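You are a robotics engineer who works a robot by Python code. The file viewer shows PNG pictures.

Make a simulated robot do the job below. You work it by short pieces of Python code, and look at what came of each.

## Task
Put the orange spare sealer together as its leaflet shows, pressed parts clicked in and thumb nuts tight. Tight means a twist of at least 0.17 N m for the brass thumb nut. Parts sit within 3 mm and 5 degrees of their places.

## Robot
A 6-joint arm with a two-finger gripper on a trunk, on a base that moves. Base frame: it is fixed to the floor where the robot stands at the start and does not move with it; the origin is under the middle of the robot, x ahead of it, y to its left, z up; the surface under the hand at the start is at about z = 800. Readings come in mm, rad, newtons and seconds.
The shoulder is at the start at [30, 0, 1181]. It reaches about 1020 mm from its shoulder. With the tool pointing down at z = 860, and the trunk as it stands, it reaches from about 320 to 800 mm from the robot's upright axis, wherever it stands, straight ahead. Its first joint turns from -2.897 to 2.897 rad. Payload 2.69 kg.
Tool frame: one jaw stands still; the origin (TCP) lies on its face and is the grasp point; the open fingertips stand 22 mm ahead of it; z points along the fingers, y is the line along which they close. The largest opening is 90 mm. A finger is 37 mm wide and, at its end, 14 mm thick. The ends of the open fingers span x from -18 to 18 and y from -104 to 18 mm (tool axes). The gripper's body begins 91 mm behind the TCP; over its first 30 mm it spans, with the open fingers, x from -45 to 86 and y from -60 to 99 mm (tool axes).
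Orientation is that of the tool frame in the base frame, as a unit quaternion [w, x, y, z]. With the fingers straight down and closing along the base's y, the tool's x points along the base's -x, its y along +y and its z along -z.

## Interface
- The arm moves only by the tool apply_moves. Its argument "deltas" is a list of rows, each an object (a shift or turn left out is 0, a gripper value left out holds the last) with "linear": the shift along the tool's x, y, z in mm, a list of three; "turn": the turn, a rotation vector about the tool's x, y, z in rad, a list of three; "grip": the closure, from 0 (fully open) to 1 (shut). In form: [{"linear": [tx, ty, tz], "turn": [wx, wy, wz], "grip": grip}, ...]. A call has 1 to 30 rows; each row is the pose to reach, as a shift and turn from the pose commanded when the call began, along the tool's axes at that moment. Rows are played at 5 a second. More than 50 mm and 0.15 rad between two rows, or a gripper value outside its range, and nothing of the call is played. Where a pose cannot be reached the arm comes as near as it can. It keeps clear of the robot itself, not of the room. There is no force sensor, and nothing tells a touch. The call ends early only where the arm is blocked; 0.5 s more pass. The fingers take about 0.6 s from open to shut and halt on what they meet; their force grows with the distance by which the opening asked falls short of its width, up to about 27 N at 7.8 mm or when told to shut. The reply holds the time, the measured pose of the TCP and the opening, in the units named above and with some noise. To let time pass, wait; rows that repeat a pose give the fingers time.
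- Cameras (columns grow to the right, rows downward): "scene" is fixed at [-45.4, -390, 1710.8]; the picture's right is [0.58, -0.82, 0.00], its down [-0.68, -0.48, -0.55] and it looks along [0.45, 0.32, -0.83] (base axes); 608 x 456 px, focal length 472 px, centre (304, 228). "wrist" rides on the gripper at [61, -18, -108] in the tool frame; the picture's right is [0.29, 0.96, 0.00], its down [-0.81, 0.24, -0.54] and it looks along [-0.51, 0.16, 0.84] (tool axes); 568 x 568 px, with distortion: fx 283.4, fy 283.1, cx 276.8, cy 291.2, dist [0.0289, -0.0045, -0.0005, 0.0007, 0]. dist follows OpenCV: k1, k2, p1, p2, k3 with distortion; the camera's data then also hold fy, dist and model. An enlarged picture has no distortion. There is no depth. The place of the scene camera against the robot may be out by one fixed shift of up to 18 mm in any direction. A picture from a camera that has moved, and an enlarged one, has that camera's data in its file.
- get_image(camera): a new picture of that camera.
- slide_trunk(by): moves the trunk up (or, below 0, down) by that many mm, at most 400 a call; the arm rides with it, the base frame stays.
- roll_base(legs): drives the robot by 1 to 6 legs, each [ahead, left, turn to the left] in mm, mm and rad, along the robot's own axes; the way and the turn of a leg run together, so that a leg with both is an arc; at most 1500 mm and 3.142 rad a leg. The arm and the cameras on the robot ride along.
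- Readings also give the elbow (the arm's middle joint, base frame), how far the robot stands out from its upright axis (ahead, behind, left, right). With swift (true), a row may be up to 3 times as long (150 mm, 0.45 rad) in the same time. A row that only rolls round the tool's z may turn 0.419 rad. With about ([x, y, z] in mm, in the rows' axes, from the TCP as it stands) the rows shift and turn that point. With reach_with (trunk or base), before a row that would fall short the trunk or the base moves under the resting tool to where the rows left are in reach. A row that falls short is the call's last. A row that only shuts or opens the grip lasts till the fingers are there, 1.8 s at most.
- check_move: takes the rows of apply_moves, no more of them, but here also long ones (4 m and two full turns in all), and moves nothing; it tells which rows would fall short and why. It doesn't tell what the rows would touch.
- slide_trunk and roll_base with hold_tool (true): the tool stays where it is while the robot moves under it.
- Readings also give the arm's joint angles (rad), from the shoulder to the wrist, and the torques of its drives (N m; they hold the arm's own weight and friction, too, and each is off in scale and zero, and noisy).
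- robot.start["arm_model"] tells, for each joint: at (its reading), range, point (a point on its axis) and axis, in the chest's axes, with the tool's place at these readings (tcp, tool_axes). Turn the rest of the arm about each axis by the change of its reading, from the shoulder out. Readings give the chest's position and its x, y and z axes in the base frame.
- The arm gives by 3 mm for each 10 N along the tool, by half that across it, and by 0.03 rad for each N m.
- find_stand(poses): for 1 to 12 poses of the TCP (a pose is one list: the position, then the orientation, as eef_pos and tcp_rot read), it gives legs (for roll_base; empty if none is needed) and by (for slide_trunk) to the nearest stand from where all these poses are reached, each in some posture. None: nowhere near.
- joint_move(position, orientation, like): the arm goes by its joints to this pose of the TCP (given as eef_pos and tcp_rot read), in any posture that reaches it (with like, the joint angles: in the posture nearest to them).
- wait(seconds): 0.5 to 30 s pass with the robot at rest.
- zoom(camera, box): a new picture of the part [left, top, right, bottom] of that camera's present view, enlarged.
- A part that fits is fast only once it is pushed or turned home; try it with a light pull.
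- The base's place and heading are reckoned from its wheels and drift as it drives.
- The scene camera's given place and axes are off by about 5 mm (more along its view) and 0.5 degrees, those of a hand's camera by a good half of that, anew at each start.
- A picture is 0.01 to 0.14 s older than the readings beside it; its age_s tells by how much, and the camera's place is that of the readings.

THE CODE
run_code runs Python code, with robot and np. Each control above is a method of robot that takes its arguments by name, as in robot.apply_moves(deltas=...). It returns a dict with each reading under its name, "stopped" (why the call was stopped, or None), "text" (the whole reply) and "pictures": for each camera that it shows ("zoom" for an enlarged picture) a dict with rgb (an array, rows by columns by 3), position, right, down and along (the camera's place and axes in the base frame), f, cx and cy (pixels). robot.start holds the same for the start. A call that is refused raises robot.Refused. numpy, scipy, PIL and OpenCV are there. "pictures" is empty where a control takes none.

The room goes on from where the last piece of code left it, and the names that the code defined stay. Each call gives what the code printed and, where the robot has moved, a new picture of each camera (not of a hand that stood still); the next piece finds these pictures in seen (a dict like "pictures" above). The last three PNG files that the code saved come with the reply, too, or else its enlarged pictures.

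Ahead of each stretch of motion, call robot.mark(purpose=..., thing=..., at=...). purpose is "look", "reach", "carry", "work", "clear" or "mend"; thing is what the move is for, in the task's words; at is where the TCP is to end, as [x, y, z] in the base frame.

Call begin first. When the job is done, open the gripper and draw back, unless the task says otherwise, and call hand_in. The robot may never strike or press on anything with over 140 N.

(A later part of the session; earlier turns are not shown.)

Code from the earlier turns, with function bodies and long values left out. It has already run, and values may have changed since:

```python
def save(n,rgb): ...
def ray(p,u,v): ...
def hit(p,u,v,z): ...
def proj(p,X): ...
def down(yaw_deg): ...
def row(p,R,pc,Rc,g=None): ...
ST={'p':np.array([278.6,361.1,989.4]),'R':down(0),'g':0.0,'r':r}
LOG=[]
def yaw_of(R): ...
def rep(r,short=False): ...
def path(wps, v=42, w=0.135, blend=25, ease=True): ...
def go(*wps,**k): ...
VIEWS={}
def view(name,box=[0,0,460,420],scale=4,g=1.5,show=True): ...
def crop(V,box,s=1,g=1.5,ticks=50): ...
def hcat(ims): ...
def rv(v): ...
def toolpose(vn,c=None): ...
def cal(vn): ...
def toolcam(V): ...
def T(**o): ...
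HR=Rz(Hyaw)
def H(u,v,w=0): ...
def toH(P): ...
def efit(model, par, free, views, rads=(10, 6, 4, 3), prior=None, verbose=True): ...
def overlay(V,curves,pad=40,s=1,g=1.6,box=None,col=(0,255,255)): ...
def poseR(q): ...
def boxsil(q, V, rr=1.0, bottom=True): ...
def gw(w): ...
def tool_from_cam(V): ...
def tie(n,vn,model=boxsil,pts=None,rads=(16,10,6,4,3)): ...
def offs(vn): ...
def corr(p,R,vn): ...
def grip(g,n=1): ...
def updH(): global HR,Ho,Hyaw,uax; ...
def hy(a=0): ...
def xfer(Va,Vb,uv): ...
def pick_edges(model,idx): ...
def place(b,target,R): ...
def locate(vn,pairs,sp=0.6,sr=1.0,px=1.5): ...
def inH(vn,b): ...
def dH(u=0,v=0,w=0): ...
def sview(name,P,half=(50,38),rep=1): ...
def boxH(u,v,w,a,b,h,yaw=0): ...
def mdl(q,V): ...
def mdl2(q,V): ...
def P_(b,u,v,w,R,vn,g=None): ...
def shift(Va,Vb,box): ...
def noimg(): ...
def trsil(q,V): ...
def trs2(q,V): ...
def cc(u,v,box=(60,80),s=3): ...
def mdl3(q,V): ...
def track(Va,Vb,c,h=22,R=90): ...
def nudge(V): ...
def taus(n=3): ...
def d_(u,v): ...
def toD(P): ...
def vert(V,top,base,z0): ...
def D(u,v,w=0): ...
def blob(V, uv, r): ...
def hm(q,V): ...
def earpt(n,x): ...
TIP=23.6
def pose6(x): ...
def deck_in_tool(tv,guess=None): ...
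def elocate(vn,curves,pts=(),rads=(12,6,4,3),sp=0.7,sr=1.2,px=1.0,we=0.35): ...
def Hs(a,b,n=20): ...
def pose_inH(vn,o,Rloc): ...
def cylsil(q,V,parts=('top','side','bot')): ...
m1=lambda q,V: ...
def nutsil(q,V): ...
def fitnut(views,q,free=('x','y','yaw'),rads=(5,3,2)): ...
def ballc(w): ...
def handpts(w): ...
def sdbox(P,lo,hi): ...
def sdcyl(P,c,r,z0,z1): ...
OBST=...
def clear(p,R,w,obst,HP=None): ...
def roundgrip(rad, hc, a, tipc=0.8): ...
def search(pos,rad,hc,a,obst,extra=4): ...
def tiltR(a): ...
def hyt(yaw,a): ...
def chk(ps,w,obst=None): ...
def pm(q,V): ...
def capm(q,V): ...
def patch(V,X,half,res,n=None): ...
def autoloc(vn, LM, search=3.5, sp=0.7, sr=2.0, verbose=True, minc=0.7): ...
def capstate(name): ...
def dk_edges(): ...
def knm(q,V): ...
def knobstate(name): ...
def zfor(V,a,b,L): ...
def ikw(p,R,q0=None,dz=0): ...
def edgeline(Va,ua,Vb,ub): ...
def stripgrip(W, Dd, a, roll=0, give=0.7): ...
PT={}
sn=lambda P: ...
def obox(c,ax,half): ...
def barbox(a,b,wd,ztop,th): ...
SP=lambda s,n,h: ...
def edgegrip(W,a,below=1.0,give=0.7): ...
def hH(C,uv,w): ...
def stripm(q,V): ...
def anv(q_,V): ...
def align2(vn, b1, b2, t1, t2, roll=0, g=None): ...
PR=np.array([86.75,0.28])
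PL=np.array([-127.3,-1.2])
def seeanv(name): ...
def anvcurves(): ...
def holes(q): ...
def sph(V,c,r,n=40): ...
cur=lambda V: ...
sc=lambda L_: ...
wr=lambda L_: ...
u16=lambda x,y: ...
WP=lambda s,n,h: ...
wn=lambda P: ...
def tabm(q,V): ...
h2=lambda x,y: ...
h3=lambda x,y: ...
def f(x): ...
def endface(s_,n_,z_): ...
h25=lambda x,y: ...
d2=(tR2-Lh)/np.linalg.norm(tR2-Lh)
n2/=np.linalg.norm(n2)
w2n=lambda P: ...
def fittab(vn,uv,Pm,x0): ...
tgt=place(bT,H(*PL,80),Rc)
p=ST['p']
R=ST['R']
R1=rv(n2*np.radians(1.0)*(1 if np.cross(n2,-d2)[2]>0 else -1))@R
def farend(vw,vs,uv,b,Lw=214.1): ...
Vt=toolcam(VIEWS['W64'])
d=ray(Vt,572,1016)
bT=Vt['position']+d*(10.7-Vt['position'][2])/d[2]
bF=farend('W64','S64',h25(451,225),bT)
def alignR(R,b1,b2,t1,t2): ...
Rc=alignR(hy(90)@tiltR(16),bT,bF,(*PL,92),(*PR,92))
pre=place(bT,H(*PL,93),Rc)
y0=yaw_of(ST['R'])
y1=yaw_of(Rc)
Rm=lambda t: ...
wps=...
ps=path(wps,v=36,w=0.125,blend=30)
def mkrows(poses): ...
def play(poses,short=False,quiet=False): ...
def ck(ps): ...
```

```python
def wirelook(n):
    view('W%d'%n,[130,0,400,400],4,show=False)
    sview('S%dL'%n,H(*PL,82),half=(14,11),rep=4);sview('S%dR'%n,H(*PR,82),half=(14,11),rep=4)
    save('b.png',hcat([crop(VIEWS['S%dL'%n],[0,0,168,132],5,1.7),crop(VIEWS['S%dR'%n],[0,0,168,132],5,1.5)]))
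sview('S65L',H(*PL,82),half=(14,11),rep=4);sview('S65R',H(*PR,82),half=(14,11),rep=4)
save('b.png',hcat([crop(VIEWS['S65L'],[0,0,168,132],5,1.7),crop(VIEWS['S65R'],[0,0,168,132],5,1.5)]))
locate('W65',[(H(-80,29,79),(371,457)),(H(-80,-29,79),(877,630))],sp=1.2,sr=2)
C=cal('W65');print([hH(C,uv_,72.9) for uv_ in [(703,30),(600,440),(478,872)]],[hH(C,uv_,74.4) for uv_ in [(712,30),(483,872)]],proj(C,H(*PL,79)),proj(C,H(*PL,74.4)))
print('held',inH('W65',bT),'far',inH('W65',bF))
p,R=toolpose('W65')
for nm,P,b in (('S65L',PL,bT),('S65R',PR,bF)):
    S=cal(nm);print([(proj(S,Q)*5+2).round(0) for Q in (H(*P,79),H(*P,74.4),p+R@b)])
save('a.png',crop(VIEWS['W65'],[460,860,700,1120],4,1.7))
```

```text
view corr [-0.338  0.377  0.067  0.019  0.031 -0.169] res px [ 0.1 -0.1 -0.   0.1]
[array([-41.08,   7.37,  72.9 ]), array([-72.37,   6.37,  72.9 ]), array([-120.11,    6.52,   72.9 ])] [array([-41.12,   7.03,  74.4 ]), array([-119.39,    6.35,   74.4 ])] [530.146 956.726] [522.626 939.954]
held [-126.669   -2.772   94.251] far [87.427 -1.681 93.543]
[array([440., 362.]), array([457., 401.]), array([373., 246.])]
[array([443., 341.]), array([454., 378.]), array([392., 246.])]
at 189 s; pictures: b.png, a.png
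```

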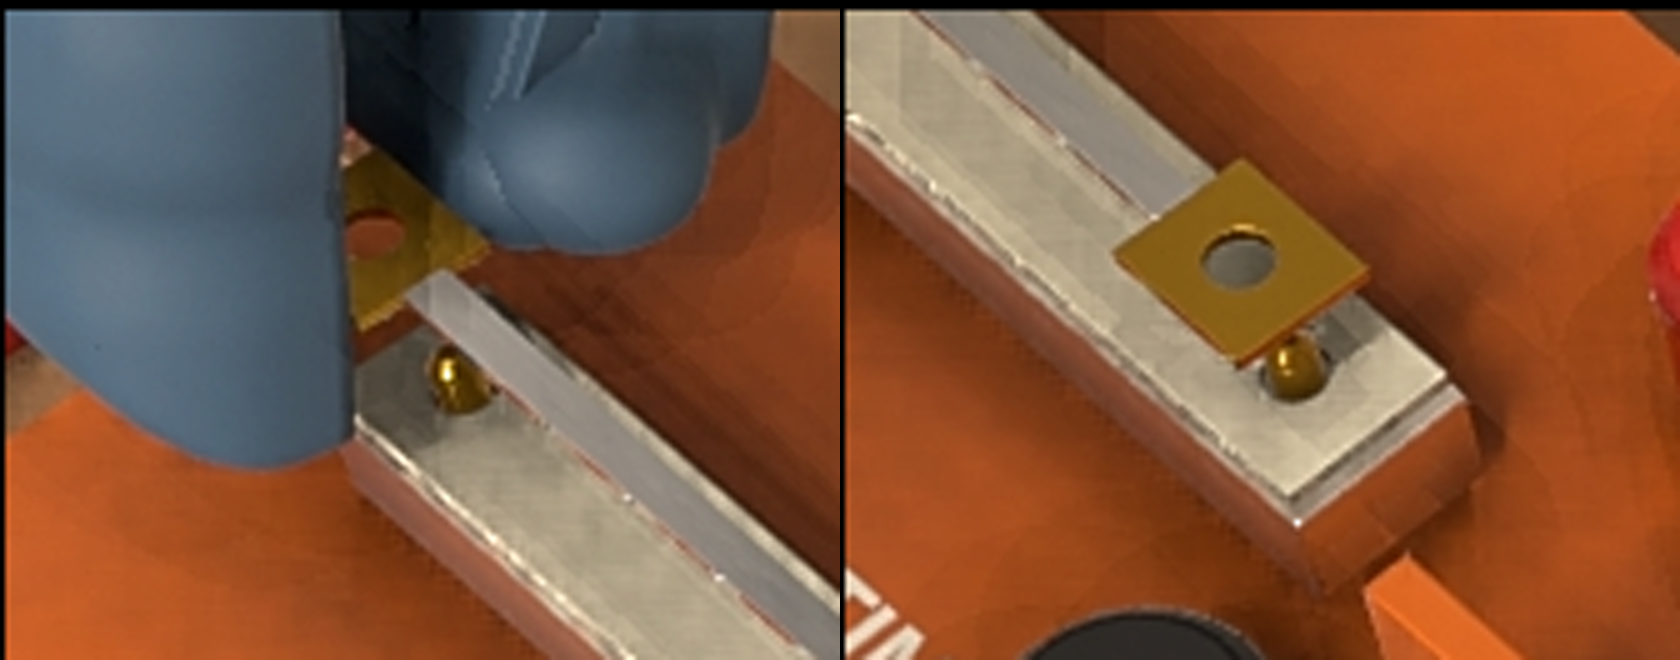

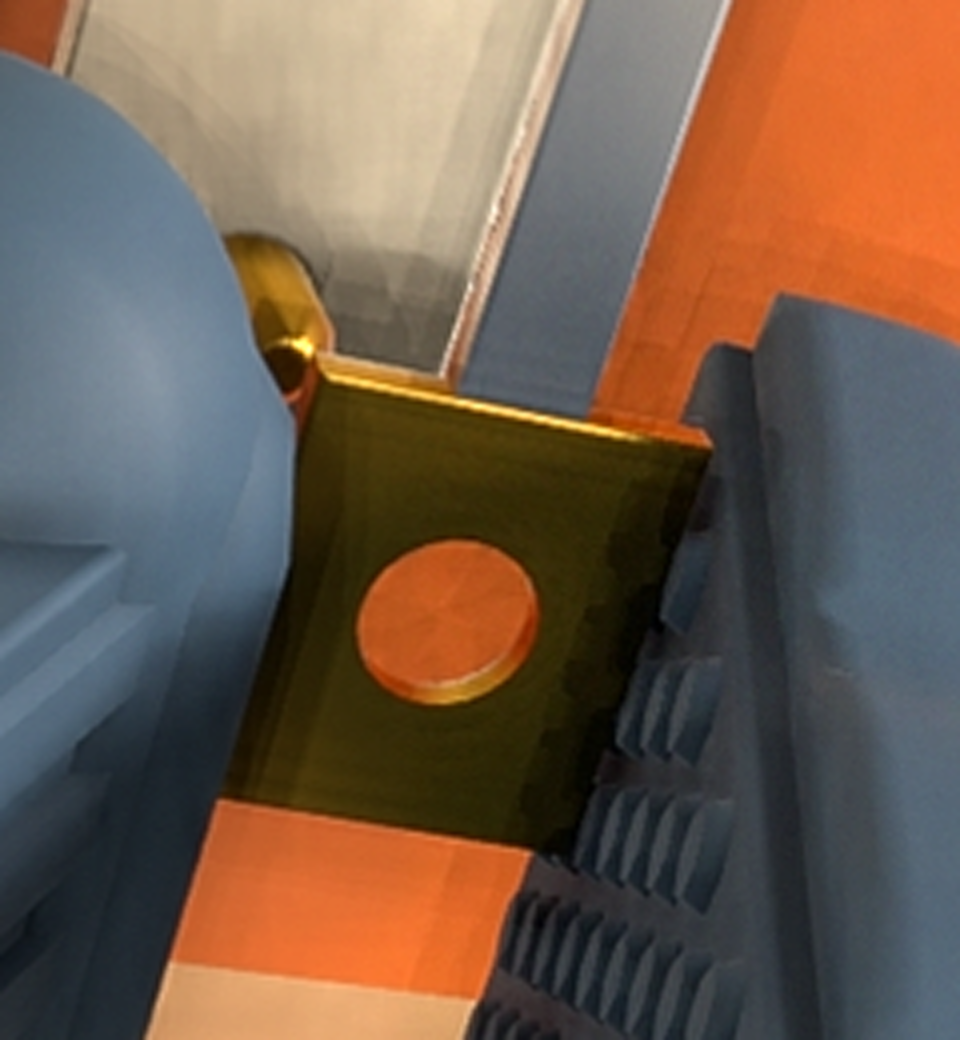

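```python
h5=lambda x,y:((x+.5)/5-.5,(y+.5)/5-.5)
OL=np.array([8,-7.5]);OR=np.array([5,4])
PL=np.array([-127.1,-1.35])
P,res=T(W65=(571.6,1015.1),S65L=h5(*(np.array([374,232])-OL-[1,-1])));p,R=toolpose('W65');print(toH(P),res,R.T@(P-p))
bT=(bT+R.T@(P-p))/2
bF=farend('W65','S65R',h5(*(np.array([399,257])-OR)),bT);print(bT,bF,inH('W65',bT),inH('W65',bF))
# clearance of the hand to strip and anvil for the release
OBST['strip']=lambda Q:sdbox(Q-np.c_[0*Q[:,0],0.28+(Q[:,0]-86.75)*0.0072,0*Q[:,0]],(-135.4,-7.45,72.9),(94.9,7.45,74.4))
OBST['anvil']=lambda Q:sdbox(Q-np.c_[0*Q[:,0],0.28+(Q[:,0]-86.75)*0.0072,0*Q[:,0]],(-136,-8,63.3),(95.7,8,72.9))
for a in (14,16,18,20):
    Rr=alignR(hy(90)@tiltR(a),bT,bF,(*PL,80),(*PR,77))
    for hh in (81,80,79):
        pp=place(bT,H(*PL,hh),Rr);P_h,r_h=handpts(10.7);Q=P_h@(HR.T@Rr).T+toH(pp)
        print(a,hh,[round(float(min((OBST[k_](Q[m])-r_h[m]).min() for k_ in ('strip','anvil'))),1) for m in (P_h[:,1]>=0,P_h[:,1]<0)],end=' | ')
    print()
```

```text
[-126.849   -2.844   94.493] [0.41 0.41] [ 8.464 -5.757 10.493]
[ 8.558 -5.823 10.597] [222.582  -3.389   5.418] [-126.759   -2.808   94.372] [87.33  -1.652 92.558]
14 81 [0.2, 1.8] | 14 80 [0.0, 1.1] | 14 79 [-0.1, 0.5] | 
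16 81 [0.5, 1.5] | 16 80 [0.2, 0.8] | 16 79 [0.2, 0.2] | 
18 81 [0.8, 1.1] | 18 80 [0.4, 0.5] | 18 79 [0.4, -0.1] | 
20 81 [1.1, 0.8] | 20 80 [0.7, 0.2] | 20 79 [0.6, -0.3] |
at 189 s; pictures: none, as the robot has not moved
```

```python
go(align2('W65',bT,bF,(*PL,84),(*PR,82.3),roll=0),v=6)
print((HR.T@ST['R']).round(3))
wirelook(66);save('a.png',crop(VIEWS['W66'],[250,380,1000,1150],1.6,1.5))
```

```text
t 189.9 pos [331.2 363.3 895. ] err [-0.625 -1.818  1.171] rot err mrad [ 1. -0. -3.] yaw 83.31 open 10.7 stop None
   q [-0.602, 0.586, 0.0, 1.445, 0.218, 1.304, -0.925] tau [1.22, -30.66, -1.66, -11.84, 0.25, 0.09, 0.05] chest [-138.3, 2.0, 940.6]
[[ 0.999  0.022 -0.026]
 [ 0.014 -0.961 -0.276]
 [-0.031  0.276 -0.961]]
at 190 s; pictures: scene, wrist, b.png, a.png
```

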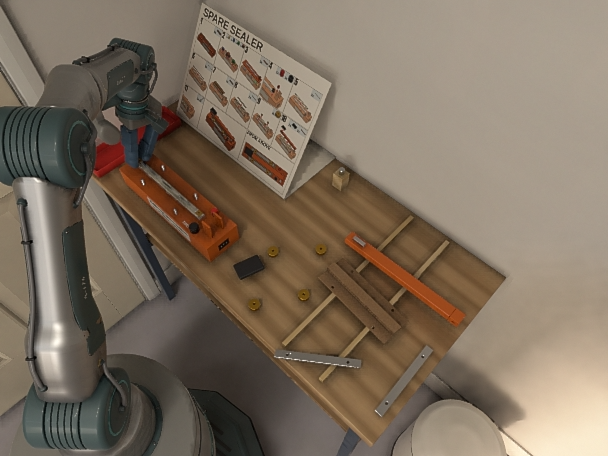

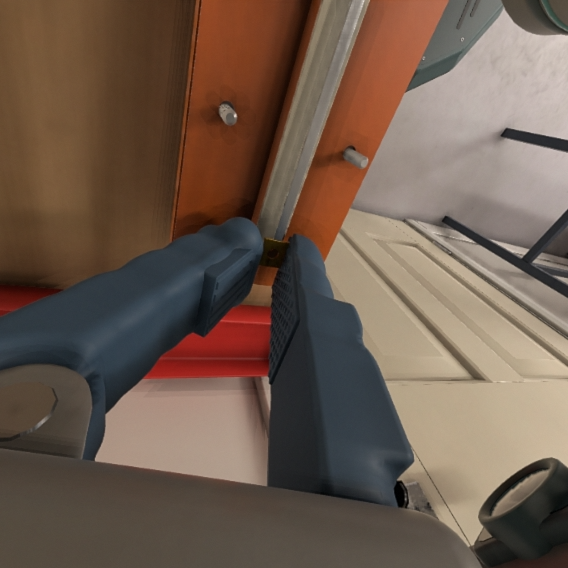

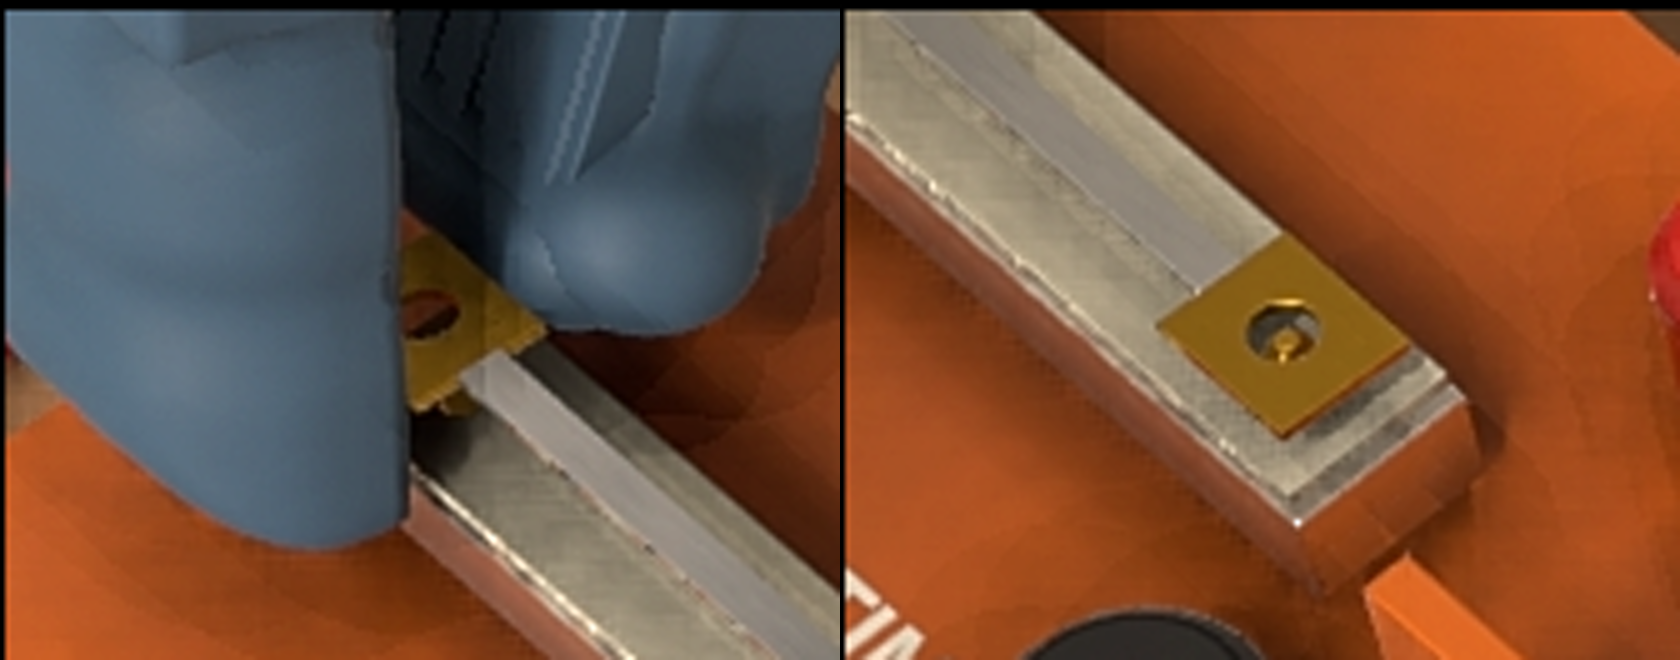

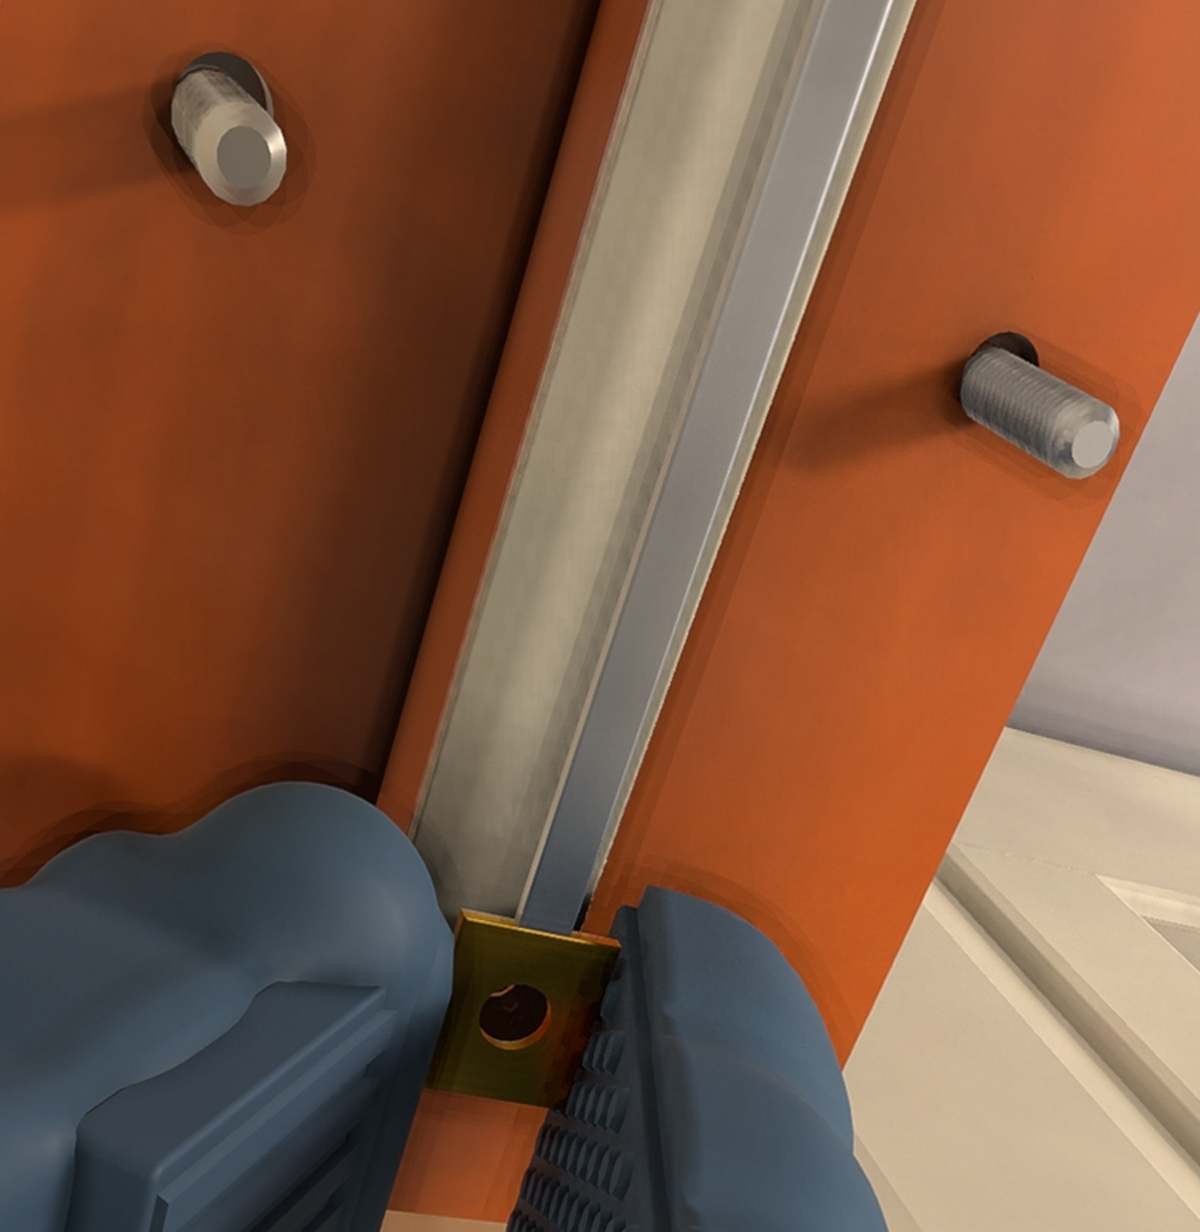

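```python
c16=lambda x,y:((x+.5)/1.6-.5+250,(y+.5)/1.6-.5+380)
locate('W66',[(H(-80,29,79),c16(244,157)),(H(-80,-29,79),c16(1092,445))],sp=1.2,sr=2)
print('held',inH('W66',bT),'far',inH('W66',bF),offs('W66')[0],offs('W65')[0])
b_=farend('W66','S66R',h5(*(np.array([1282-840,331])-OR)),bT);print(b_,inH('W66',b_))
P,res=T(W66=c16(515,1017),S66L=h5(*(np.array([425,313])-OL-[1,-1])));print(toH(P),res,PL,PR)
```

```text
view corr [-0.741  0.058 -0.708  0.092 -0.078 -0.151] res px [ 0.3  0.  -0.3 -0.1]
held [-126.884   -1.195   84.108] far [87.204  0.158 82.303] [-1.495 -0.806  1.394] [-1.631 -0.448  1.279]
[222.598  -3.363   6.149] [87.198 -0.069 81.609]
[-127.285   -1.476   83.694] [0.39 0.39] [-127.1    -1.35] [86.75  0.28]
at 190 s; pictures: none, as the robot has not moved
```

```python
bF=(bF+b_)/2
p_,R_,_=align2('W66',bT,bF,(*(PL+[0.1,0]),80.8),(*PR,77.0),roll=-1.5);print((HR.T@R_).round(3))
if abs((HR.T@R_)[1,2])<0.276: p_,R_,_=align2('W66',bT,bF,(*(PL+[0.1,0]),80.8),(*PR,77.0),roll=1.5)
go((p_,R_,None),v=2.5)
wirelook(67);save('a.png',crop(VIEWS['W67'],[250,380,1000,1150],1.6,1.7))
```

```text
[[ 0.999  0.026 -0.033]
 [ 0.015 -0.953 -0.301]
 [-0.039  0.3   -0.953]]
t 190.9 pos [330.3 364.9 891.8] err [-1.692 -0.37   1.147] rot err mrad [6. 1. 2.] yaw 83.93 open 10.7 stop None
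   q [-0.595, 0.6, 0.0, 1.435, 0.236, 1.318, -0.944] tau [-0.06, -30.6, -1.62, -12.13, 0.46, 0.11, 0.07] chest [-138.3, 1.9, 940.6]
at 191 s; pictures: scene, wrist, b.png, a.png
```

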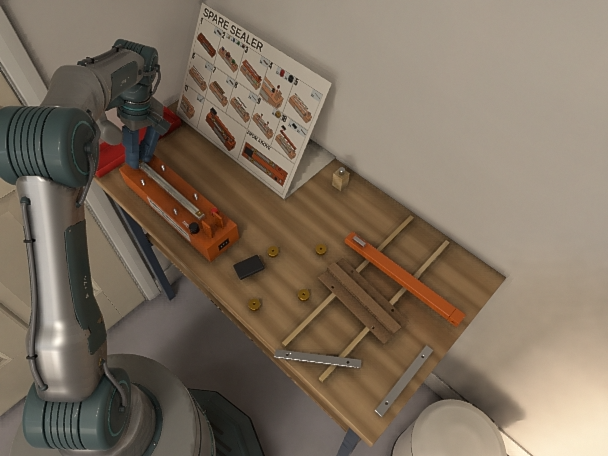

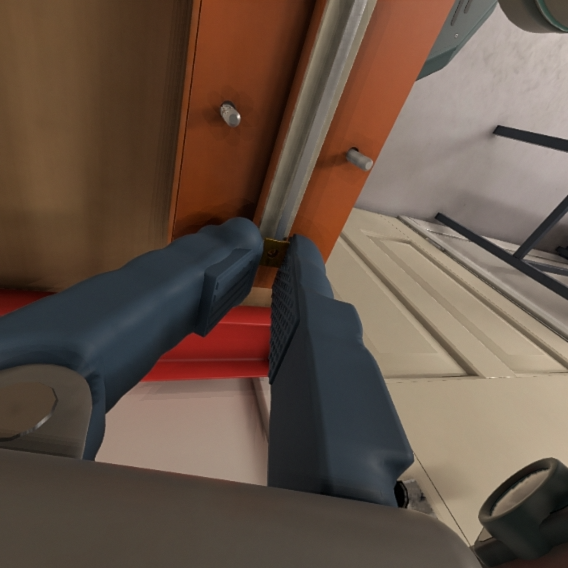

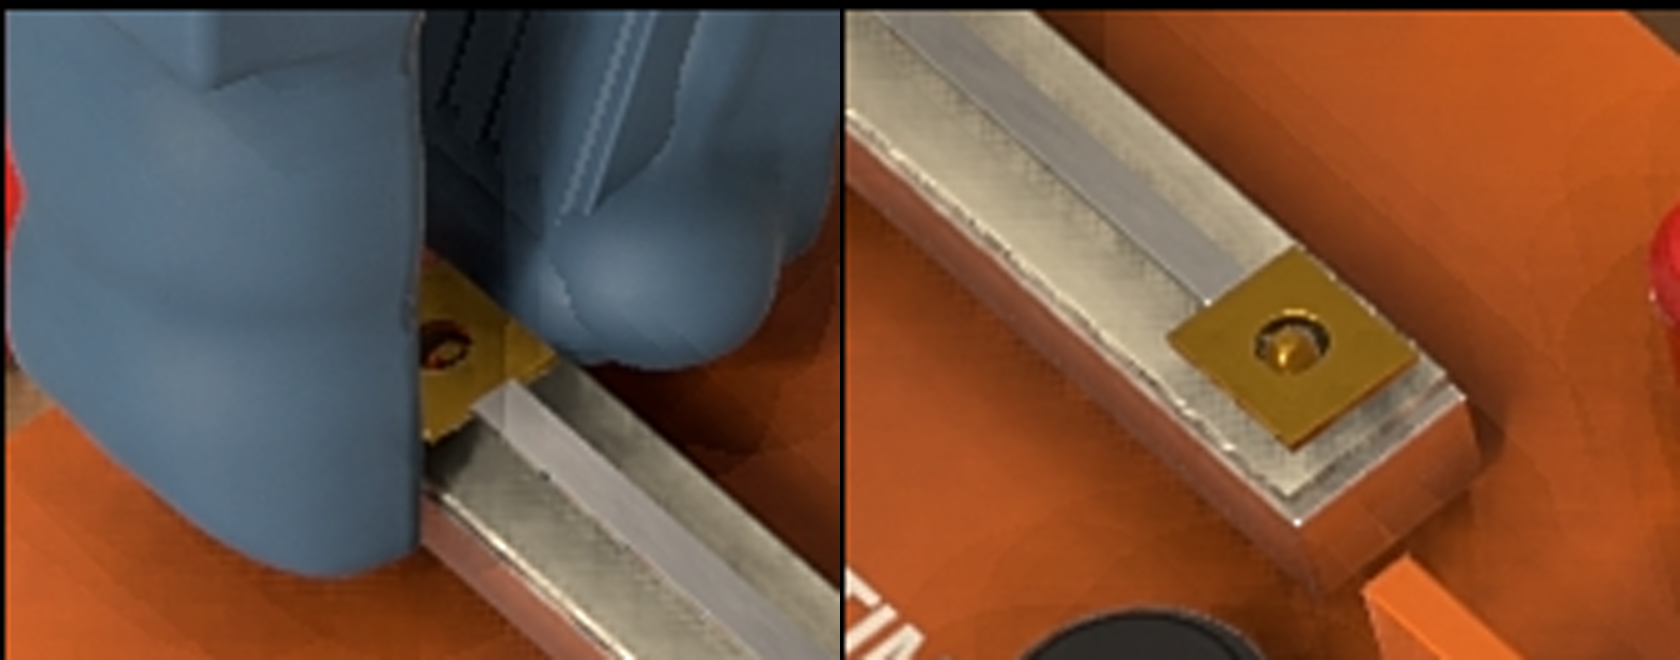

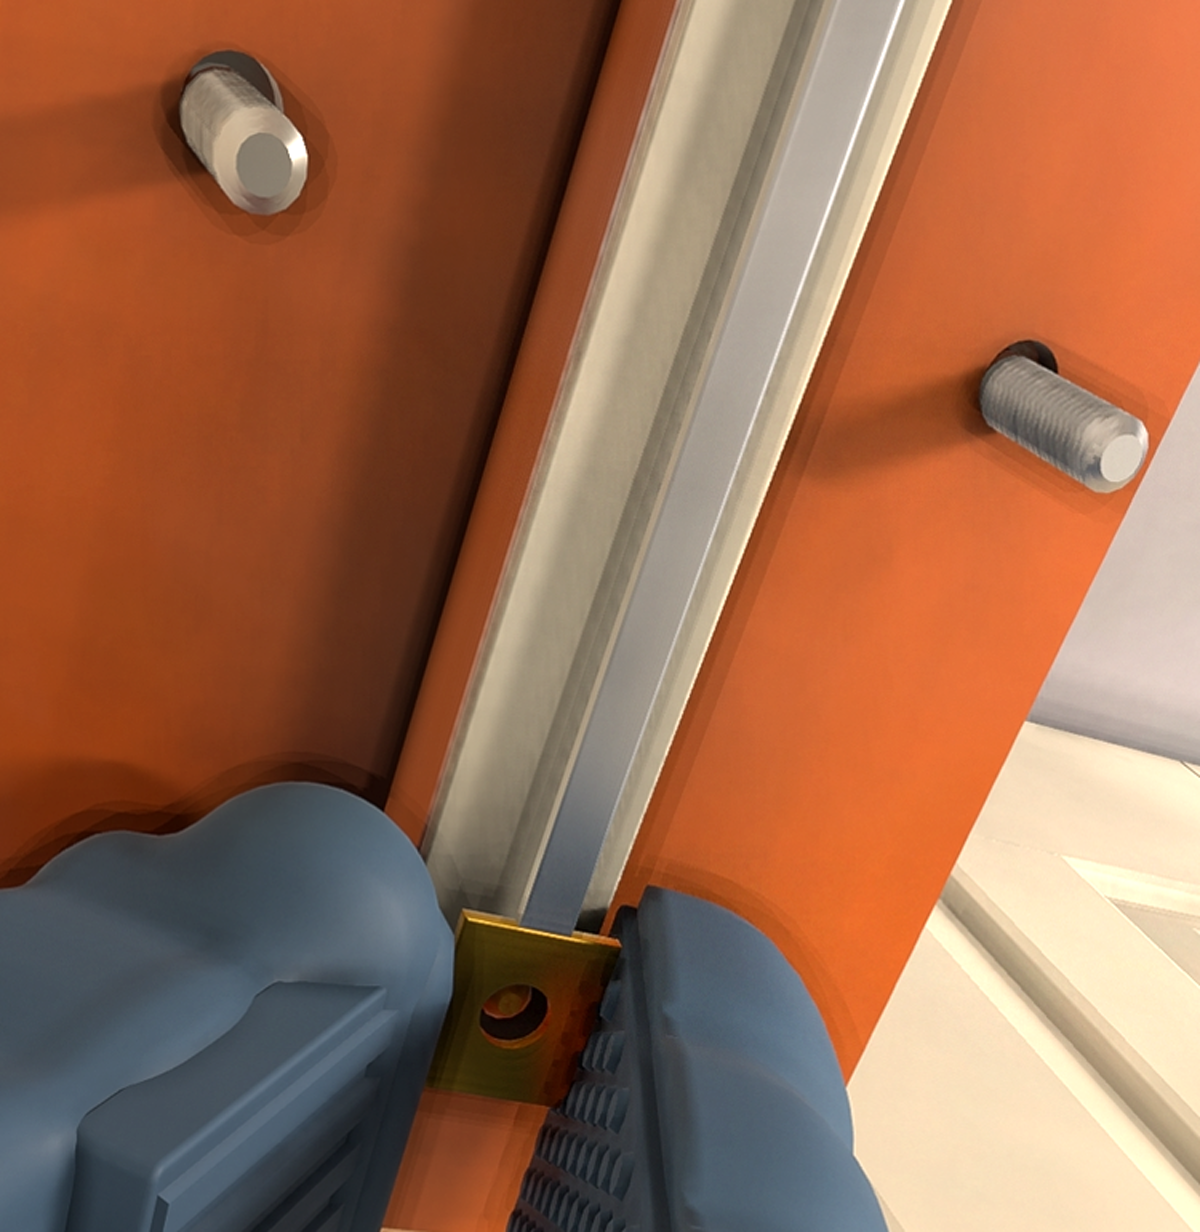

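```python
locate('W67',[(H(-80,29,79),c16(264,166)),(H(-80,-29,79),c16(1120,458))],sp=1.2,sr=2)
print('held',inH('W67',bT),'far',inH('W67',bF),offs('W67')[0])
b_=farend('W67','S67R',h5(*(np.array([1291-840,342])-OR)),bT);print(b_,inH('W67',b_))
P,res=T(W67=c16(513,1017),S67L=h5(*(np.array([437,345])-OL-[1,-1])));print(toH(P),res,PL,PR)
print(hH(cal('W67'),c16(508,1002),79))
```

```text
view corr [-0.614 -0.8   -0.801  0.079 -0.043 -0.639] res px [ 0.4 -0.4 -0.4  0.3]
held [-127.079   -0.999   80.637] far [86.978  1.281 77.031] [-1.204 -0.919  1.216]
[222.509  -1.834   3.665] [87.013  0.447 79.517]
[-127.84    -1.434   79.514] [0.34 0.34] [-127.1    -1.35] [86.75  0.28]
[-126.6    -0.66   79.  ]
at 191 s; pictures: none, as the robot has not moved
```

```python
robot.mark(purpose='clear',thing='heating wire',at=ST['p'].tolist())
grip(gw(14.5))
wirelook(68);save('a.png',crop(VIEWS['W68'],[250,380,1000,1150],1.6,1.7))
```

```text
t 191.5 pos [329.6 364.9 892. ] err [-2.392 -0.37   1.347] rot err mrad [0. 1. 3.] yaw 83.88 open 14.9 stop None
at 192 s; pictures: scene, wrist, b.png, a.png
```

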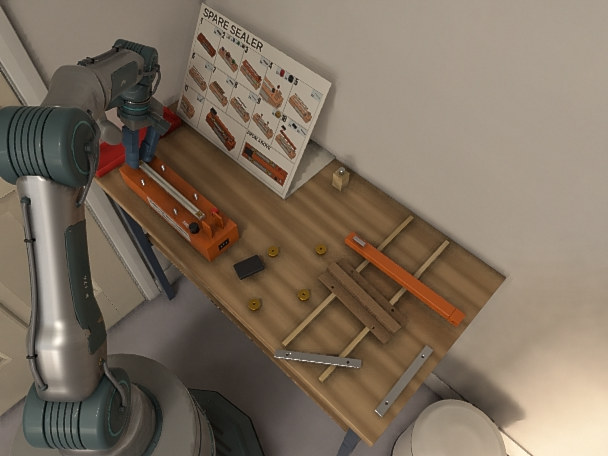

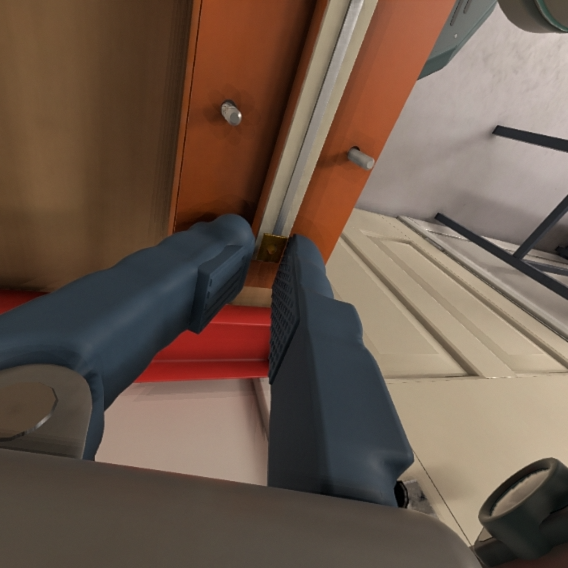

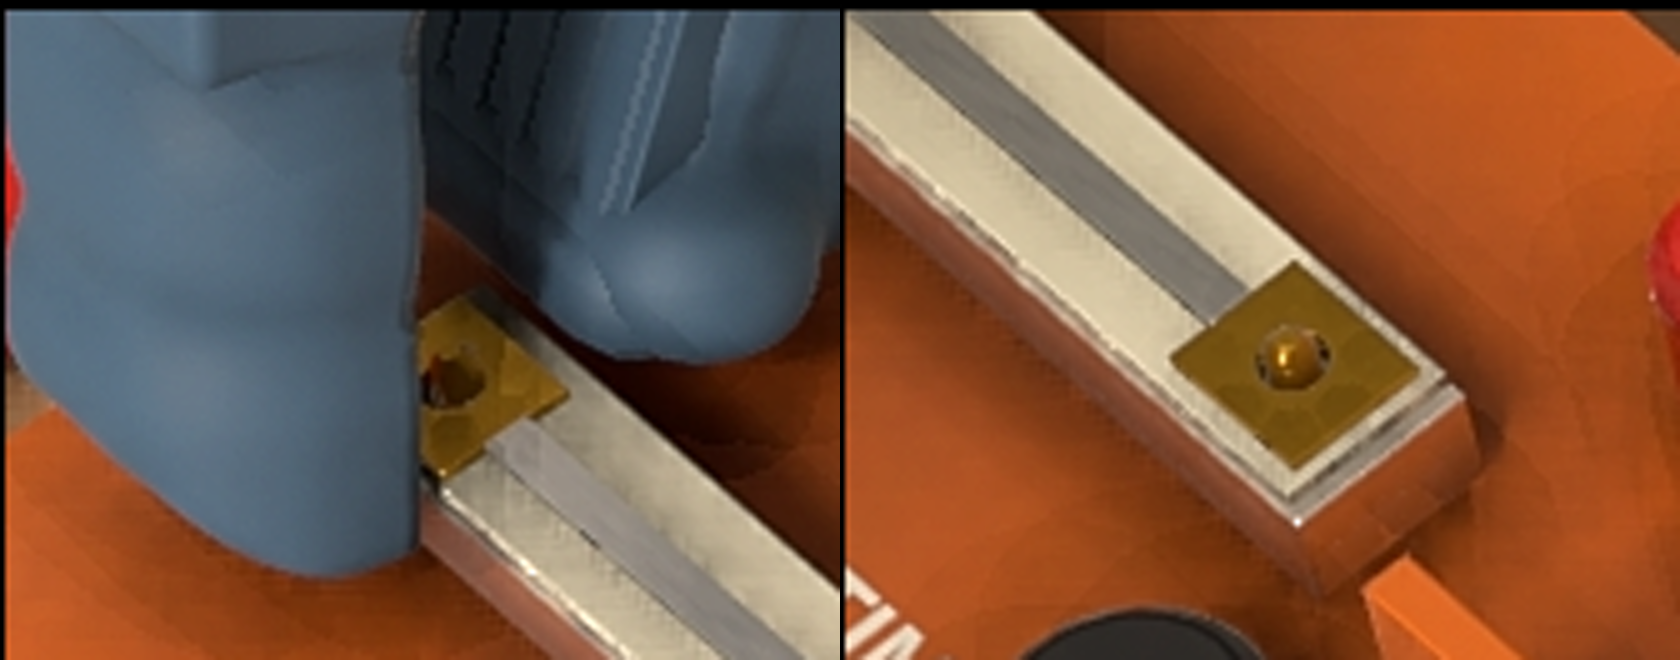

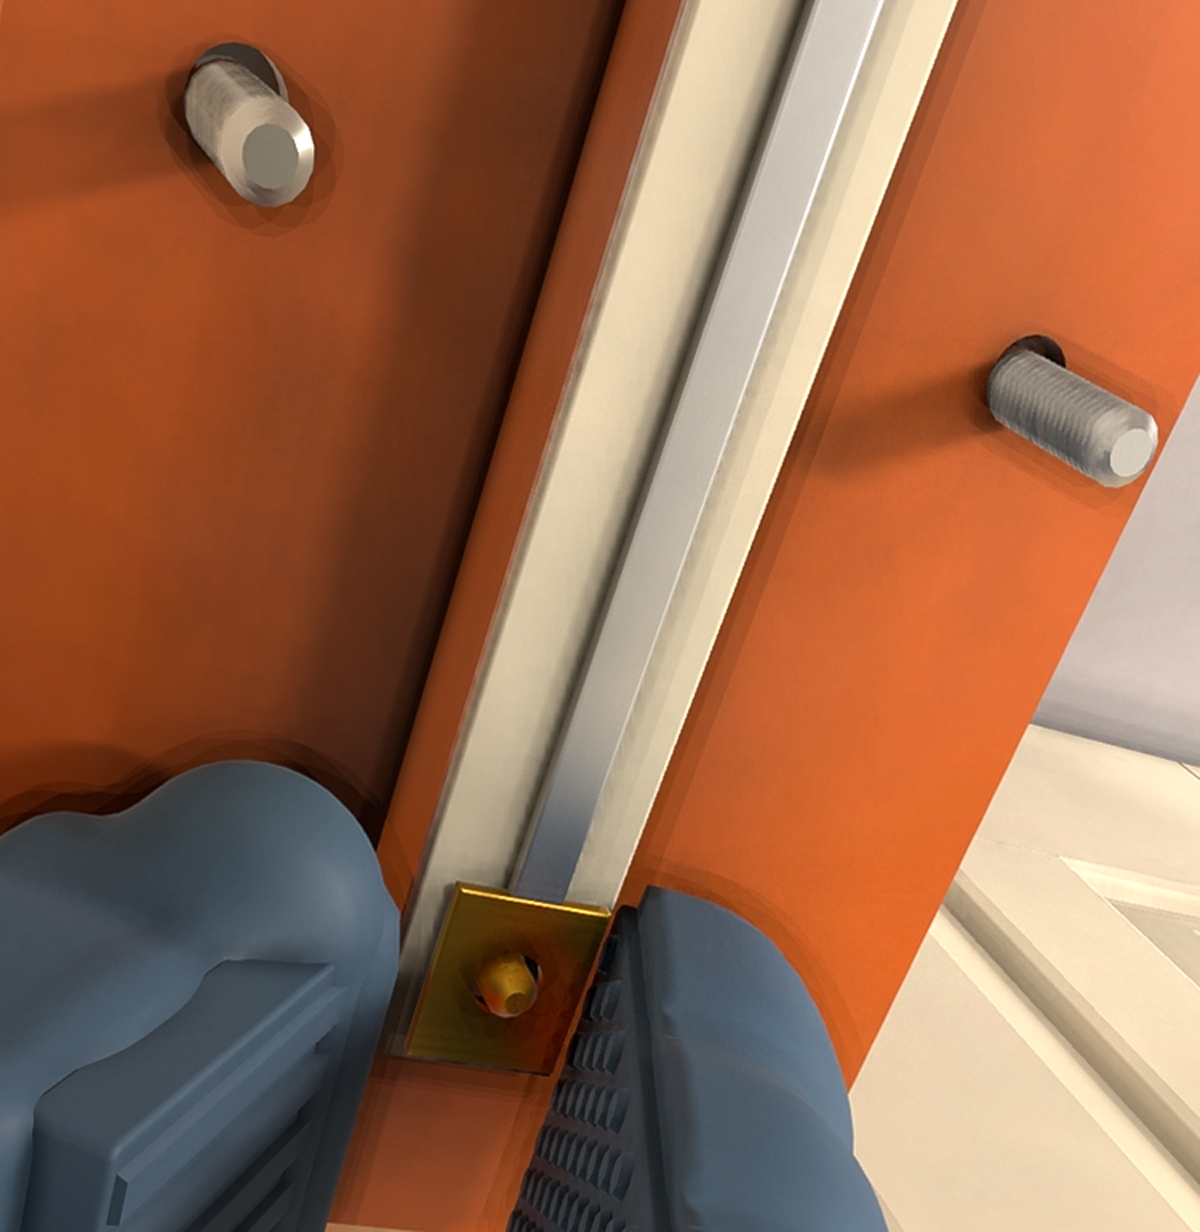

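```python
S=sview('S69',(372,-245,815),half=(60,55),rep=3);save('a.png',crop(VIEWS['S69'],[0,0,720,660],2,1.4))
W=view('Wtmp',[0,0,8,8],4,show=False) if False else None
for n,o in {'cNL':dict(W48=(1112,150),S53=u16(625,245)),'hNLb':dict(W48=(1274,222),S53=u16(712,177)),'oNL':dict(W48=(1035,528),W45=(1246,430),S53=u16(765,337)),'oFR':dict(W48=(1013,1238),S53=u16(1339,559)),
 'cNR':dict(W64=(884,815),S53=u16(1257,882)),'hNRb':dict(W64=(1048,843),S53=u16(1341,798)),'oNR':dict(W64=(1049,524),S53=u16(1151,725)),
 'hNLt':dict(W44=(1474,578),S53=u16(716,148)),'hNLb2':dict(W44=(1409,555),S53=u16(712,177))}.items():
    P,res=T(**o);PT[n]=P;print(n,P.round(1),res)
```

```text
cNL [ 356.4 -139.1  814.3] [0.25 0.25]
hNLb [ 382.1 -145.2  814.8] [0.02 0.02]
oNL [ 356.  -177.2  813.8] [0.36 0.31 0.35]
oFR [ 384.5 -306.7  814.1] [0.15 0.15]
cNR [ 311.  -328.9  814.6] [0.69 0.69]
hNRb [ 337.  -334.2  814.8] [0.68 0.68]
oNR [ 328.5 -293.7  812.4] [0.88 0.88]
hNLt [ 383.7 -144.4  825.2] [0.02 0.02]
hNLb2 [ 382.8 -144.6  813.3] [0.14 0.14]
at 192 s; pictures: a.png
```

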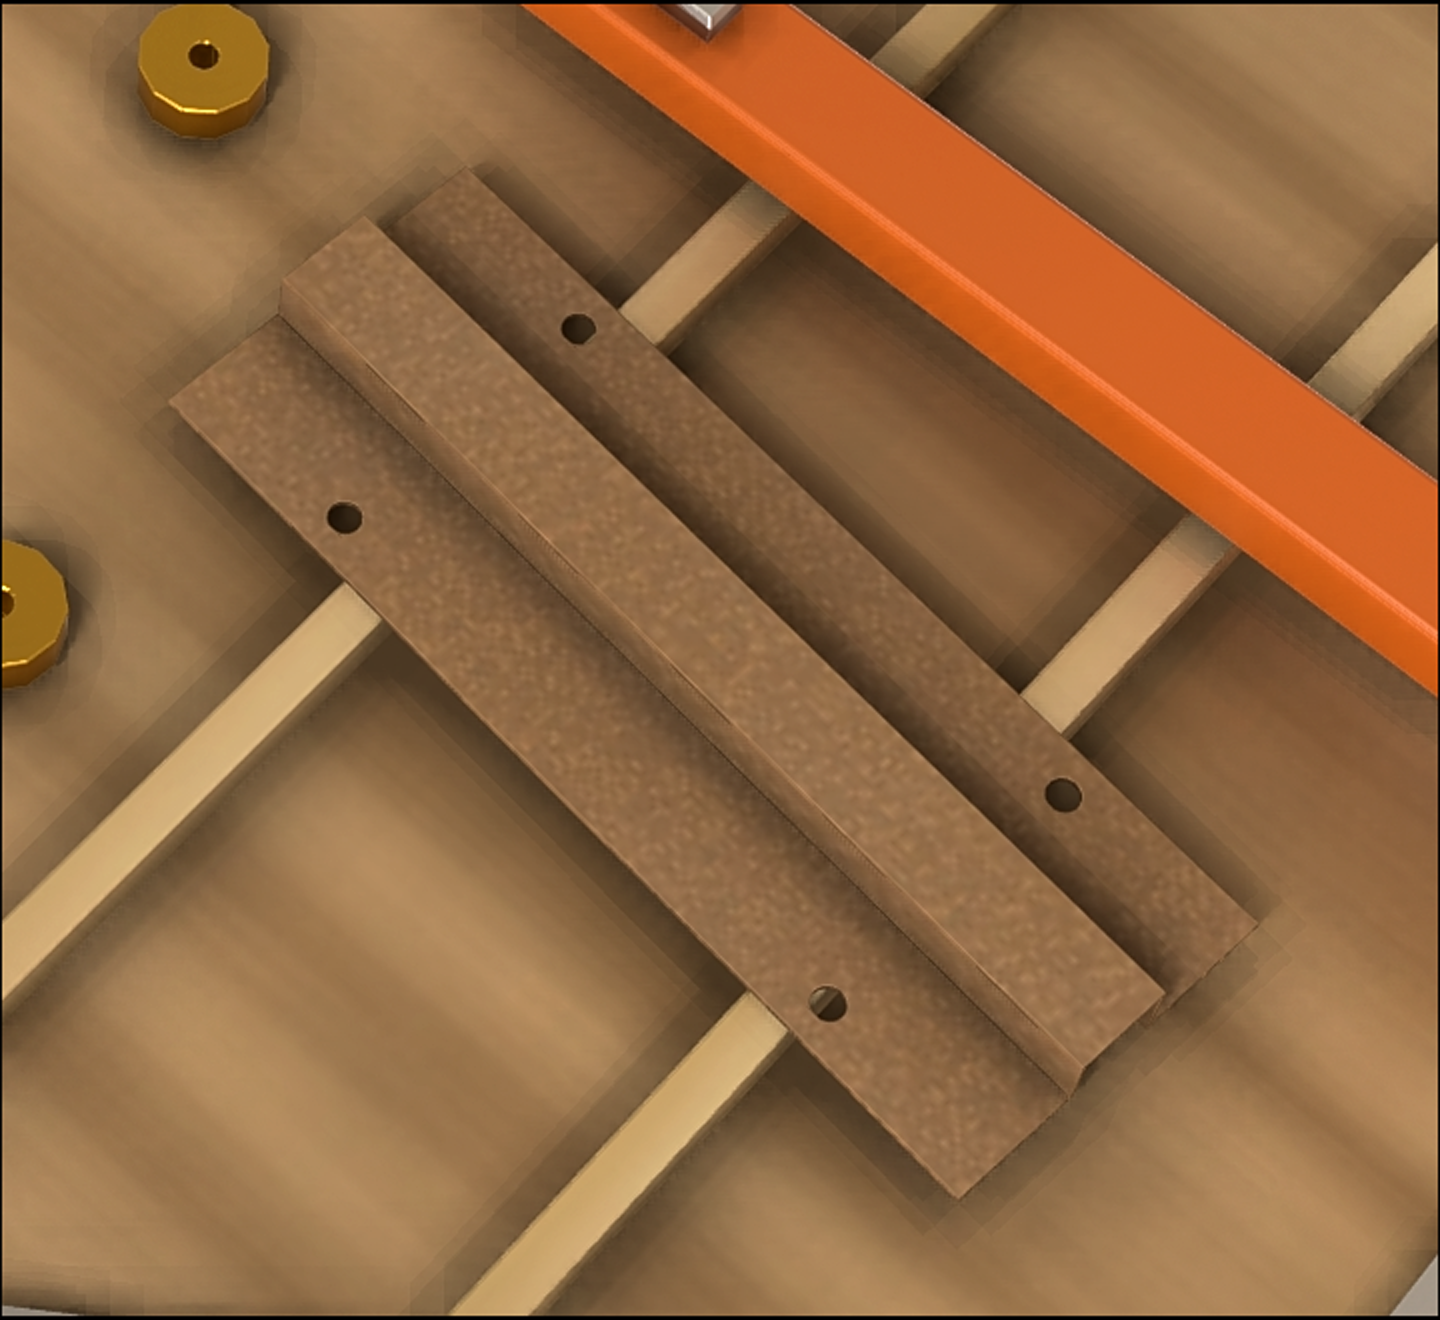

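```python
S=cal('S69');ZF=813.3
ho={k_:hit(S,*h2(*uv_),ZF) for k_,uv_ in {'NL':(344,517),'FL':(578,328),'NR':(827,1003),'FR':(1063,795)}.items()}
cO=np.mean(list(ho.values()),0);cu=(ho['NR']+ho['FR']-ho['NL']-ho['FL']);cu/=np.linalg.norm(cu);cv_=np.cross([0,0,1],cu)
cn=lambda P:np.round([(P-cO)@cu,(P-cO)@cv_,P[2]-ZF],1);CP=lambda u,v,w:cO+u*cu+v*cv_+[0,0,w]
print(cO,np.degrees(np.arctan2(cu[1],cu[0])),{k_:cn(P) for k_,P in ho.items()})
for uv_ in [(169,402),(466,166),(958,1197),(1258,925),(279,315),(1069,1098)]: print(cn(hit(S,*h2(*uv_),ZF)))
for uv_ in [(283,281),(366,215),(1084,1069),(1165,992)]: print([cn(hit(S,*h2(*uv_),ZF+hh)) for hh in (11,12,13)])
```

```text
[ 370.78 -241.68  813.3 ] -103.38615929741079 {'NL': array([-59.9, -29. ,   0. ]), 'FL': array([-60.,  29.,   0.]), 'NR': array([ 59.9, -29. ,   0. ]), 'FR': array([60., 29.,  0.])}
[-97.2 -37.3   0. ]
[-97.8  36.9   0. ]
[ 97.8 -36.7   0. ]
[98.1 36.7  0. ]
[-97.3 -10.3   0. ]
[ 98.1 -10.2   0. ]
[array([-98. ,  -9.5,  11. ]), array([-97.6,  -9.9,  12. ]), array([-97.2, -10.3,  13. ])]
[array([-98.2,  11.1,  11. ]), array([-97.8,  10.7,  12. ]), array([-97.4,  10.2,  13. ])]
[array([97.9, -9.1, 11. ]), array([98.1, -9.5, 12. ]), array([98.2, -9.9, 13. ])]
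[array([97.6, 11.1, 11. ]), array([97.7, 10.6, 12. ]), array([97.9, 10.2, 13. ])]
at 192 s; pictures: none, as the robot has not moved
```

```python
Rg=np.stack([cu,-cv_,np.cross(cu,-cv_)],1)@tiltR(9);zc=TIP-12.2/np.cos(np.radians(9))
pg=place((0,0,zc),CP(0,-10.2,13),Rg);p2=pg-cv_*2+[0,0,0.4]
p=ST['p'];R=ST['R']
robot.mark(purpose='clear',thing='heating wire',at=(p-R[:,2]*18).tolist())
pa=p-HR[:,1]*1.0+[0,0,2]
ps=path([(pa,R,None),(pa-R[:,2]*16,R,None)],v=8,blend=2)[:-1]
p0=ST['p'];ST['p']=ps[-1][0]
ps2=path([(place((0,0,TIP),H(-70,0,108),R),R,gw(20)),(place((0,0,TIP),H(110,10,122),R),R,gw(25)),(p2-Rg[:,2]*45+[0,25,0],Rg,gw(25)),(p2-Rg[:,2]*14,Rg,None)],v=42,blend=30)
ST['p']=p0
chk(ps[1:]+ps2[:10],20)
play(ps,quiet=True)
robot.mark(purpose='reach',thing='brown cover',at=pg.tolist())
play(ps2)
V=view('W70',[100,0,440,420],4,g=1.4)
S=sview('S70',H(-20,0,75),half=(70,60),rep=2);save('a.png',crop(VIEWS['S70'],[100,100,760,680],2,1.3))
```

```text
least clearance (-0.20660578452480394, 'anvil')
t 196.9 pos [ 363.6 -239.9  851.8] err [ 0.846 -0.13   0.163] rot err mrad [2. 2. 7.] yaw 77.06 open 25.4 stop None
   q [0.454, 0.522, 0.0, 1.663, -0.038, 1.112, -1.777] tau [0.52, -28.58, -1.27, -11.55, -0.11, 0.01, 0.16] chest [-137.7, -1.2, 940.4]
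at 197 s; pictures: scene, wrist, W70.png, a.png
```

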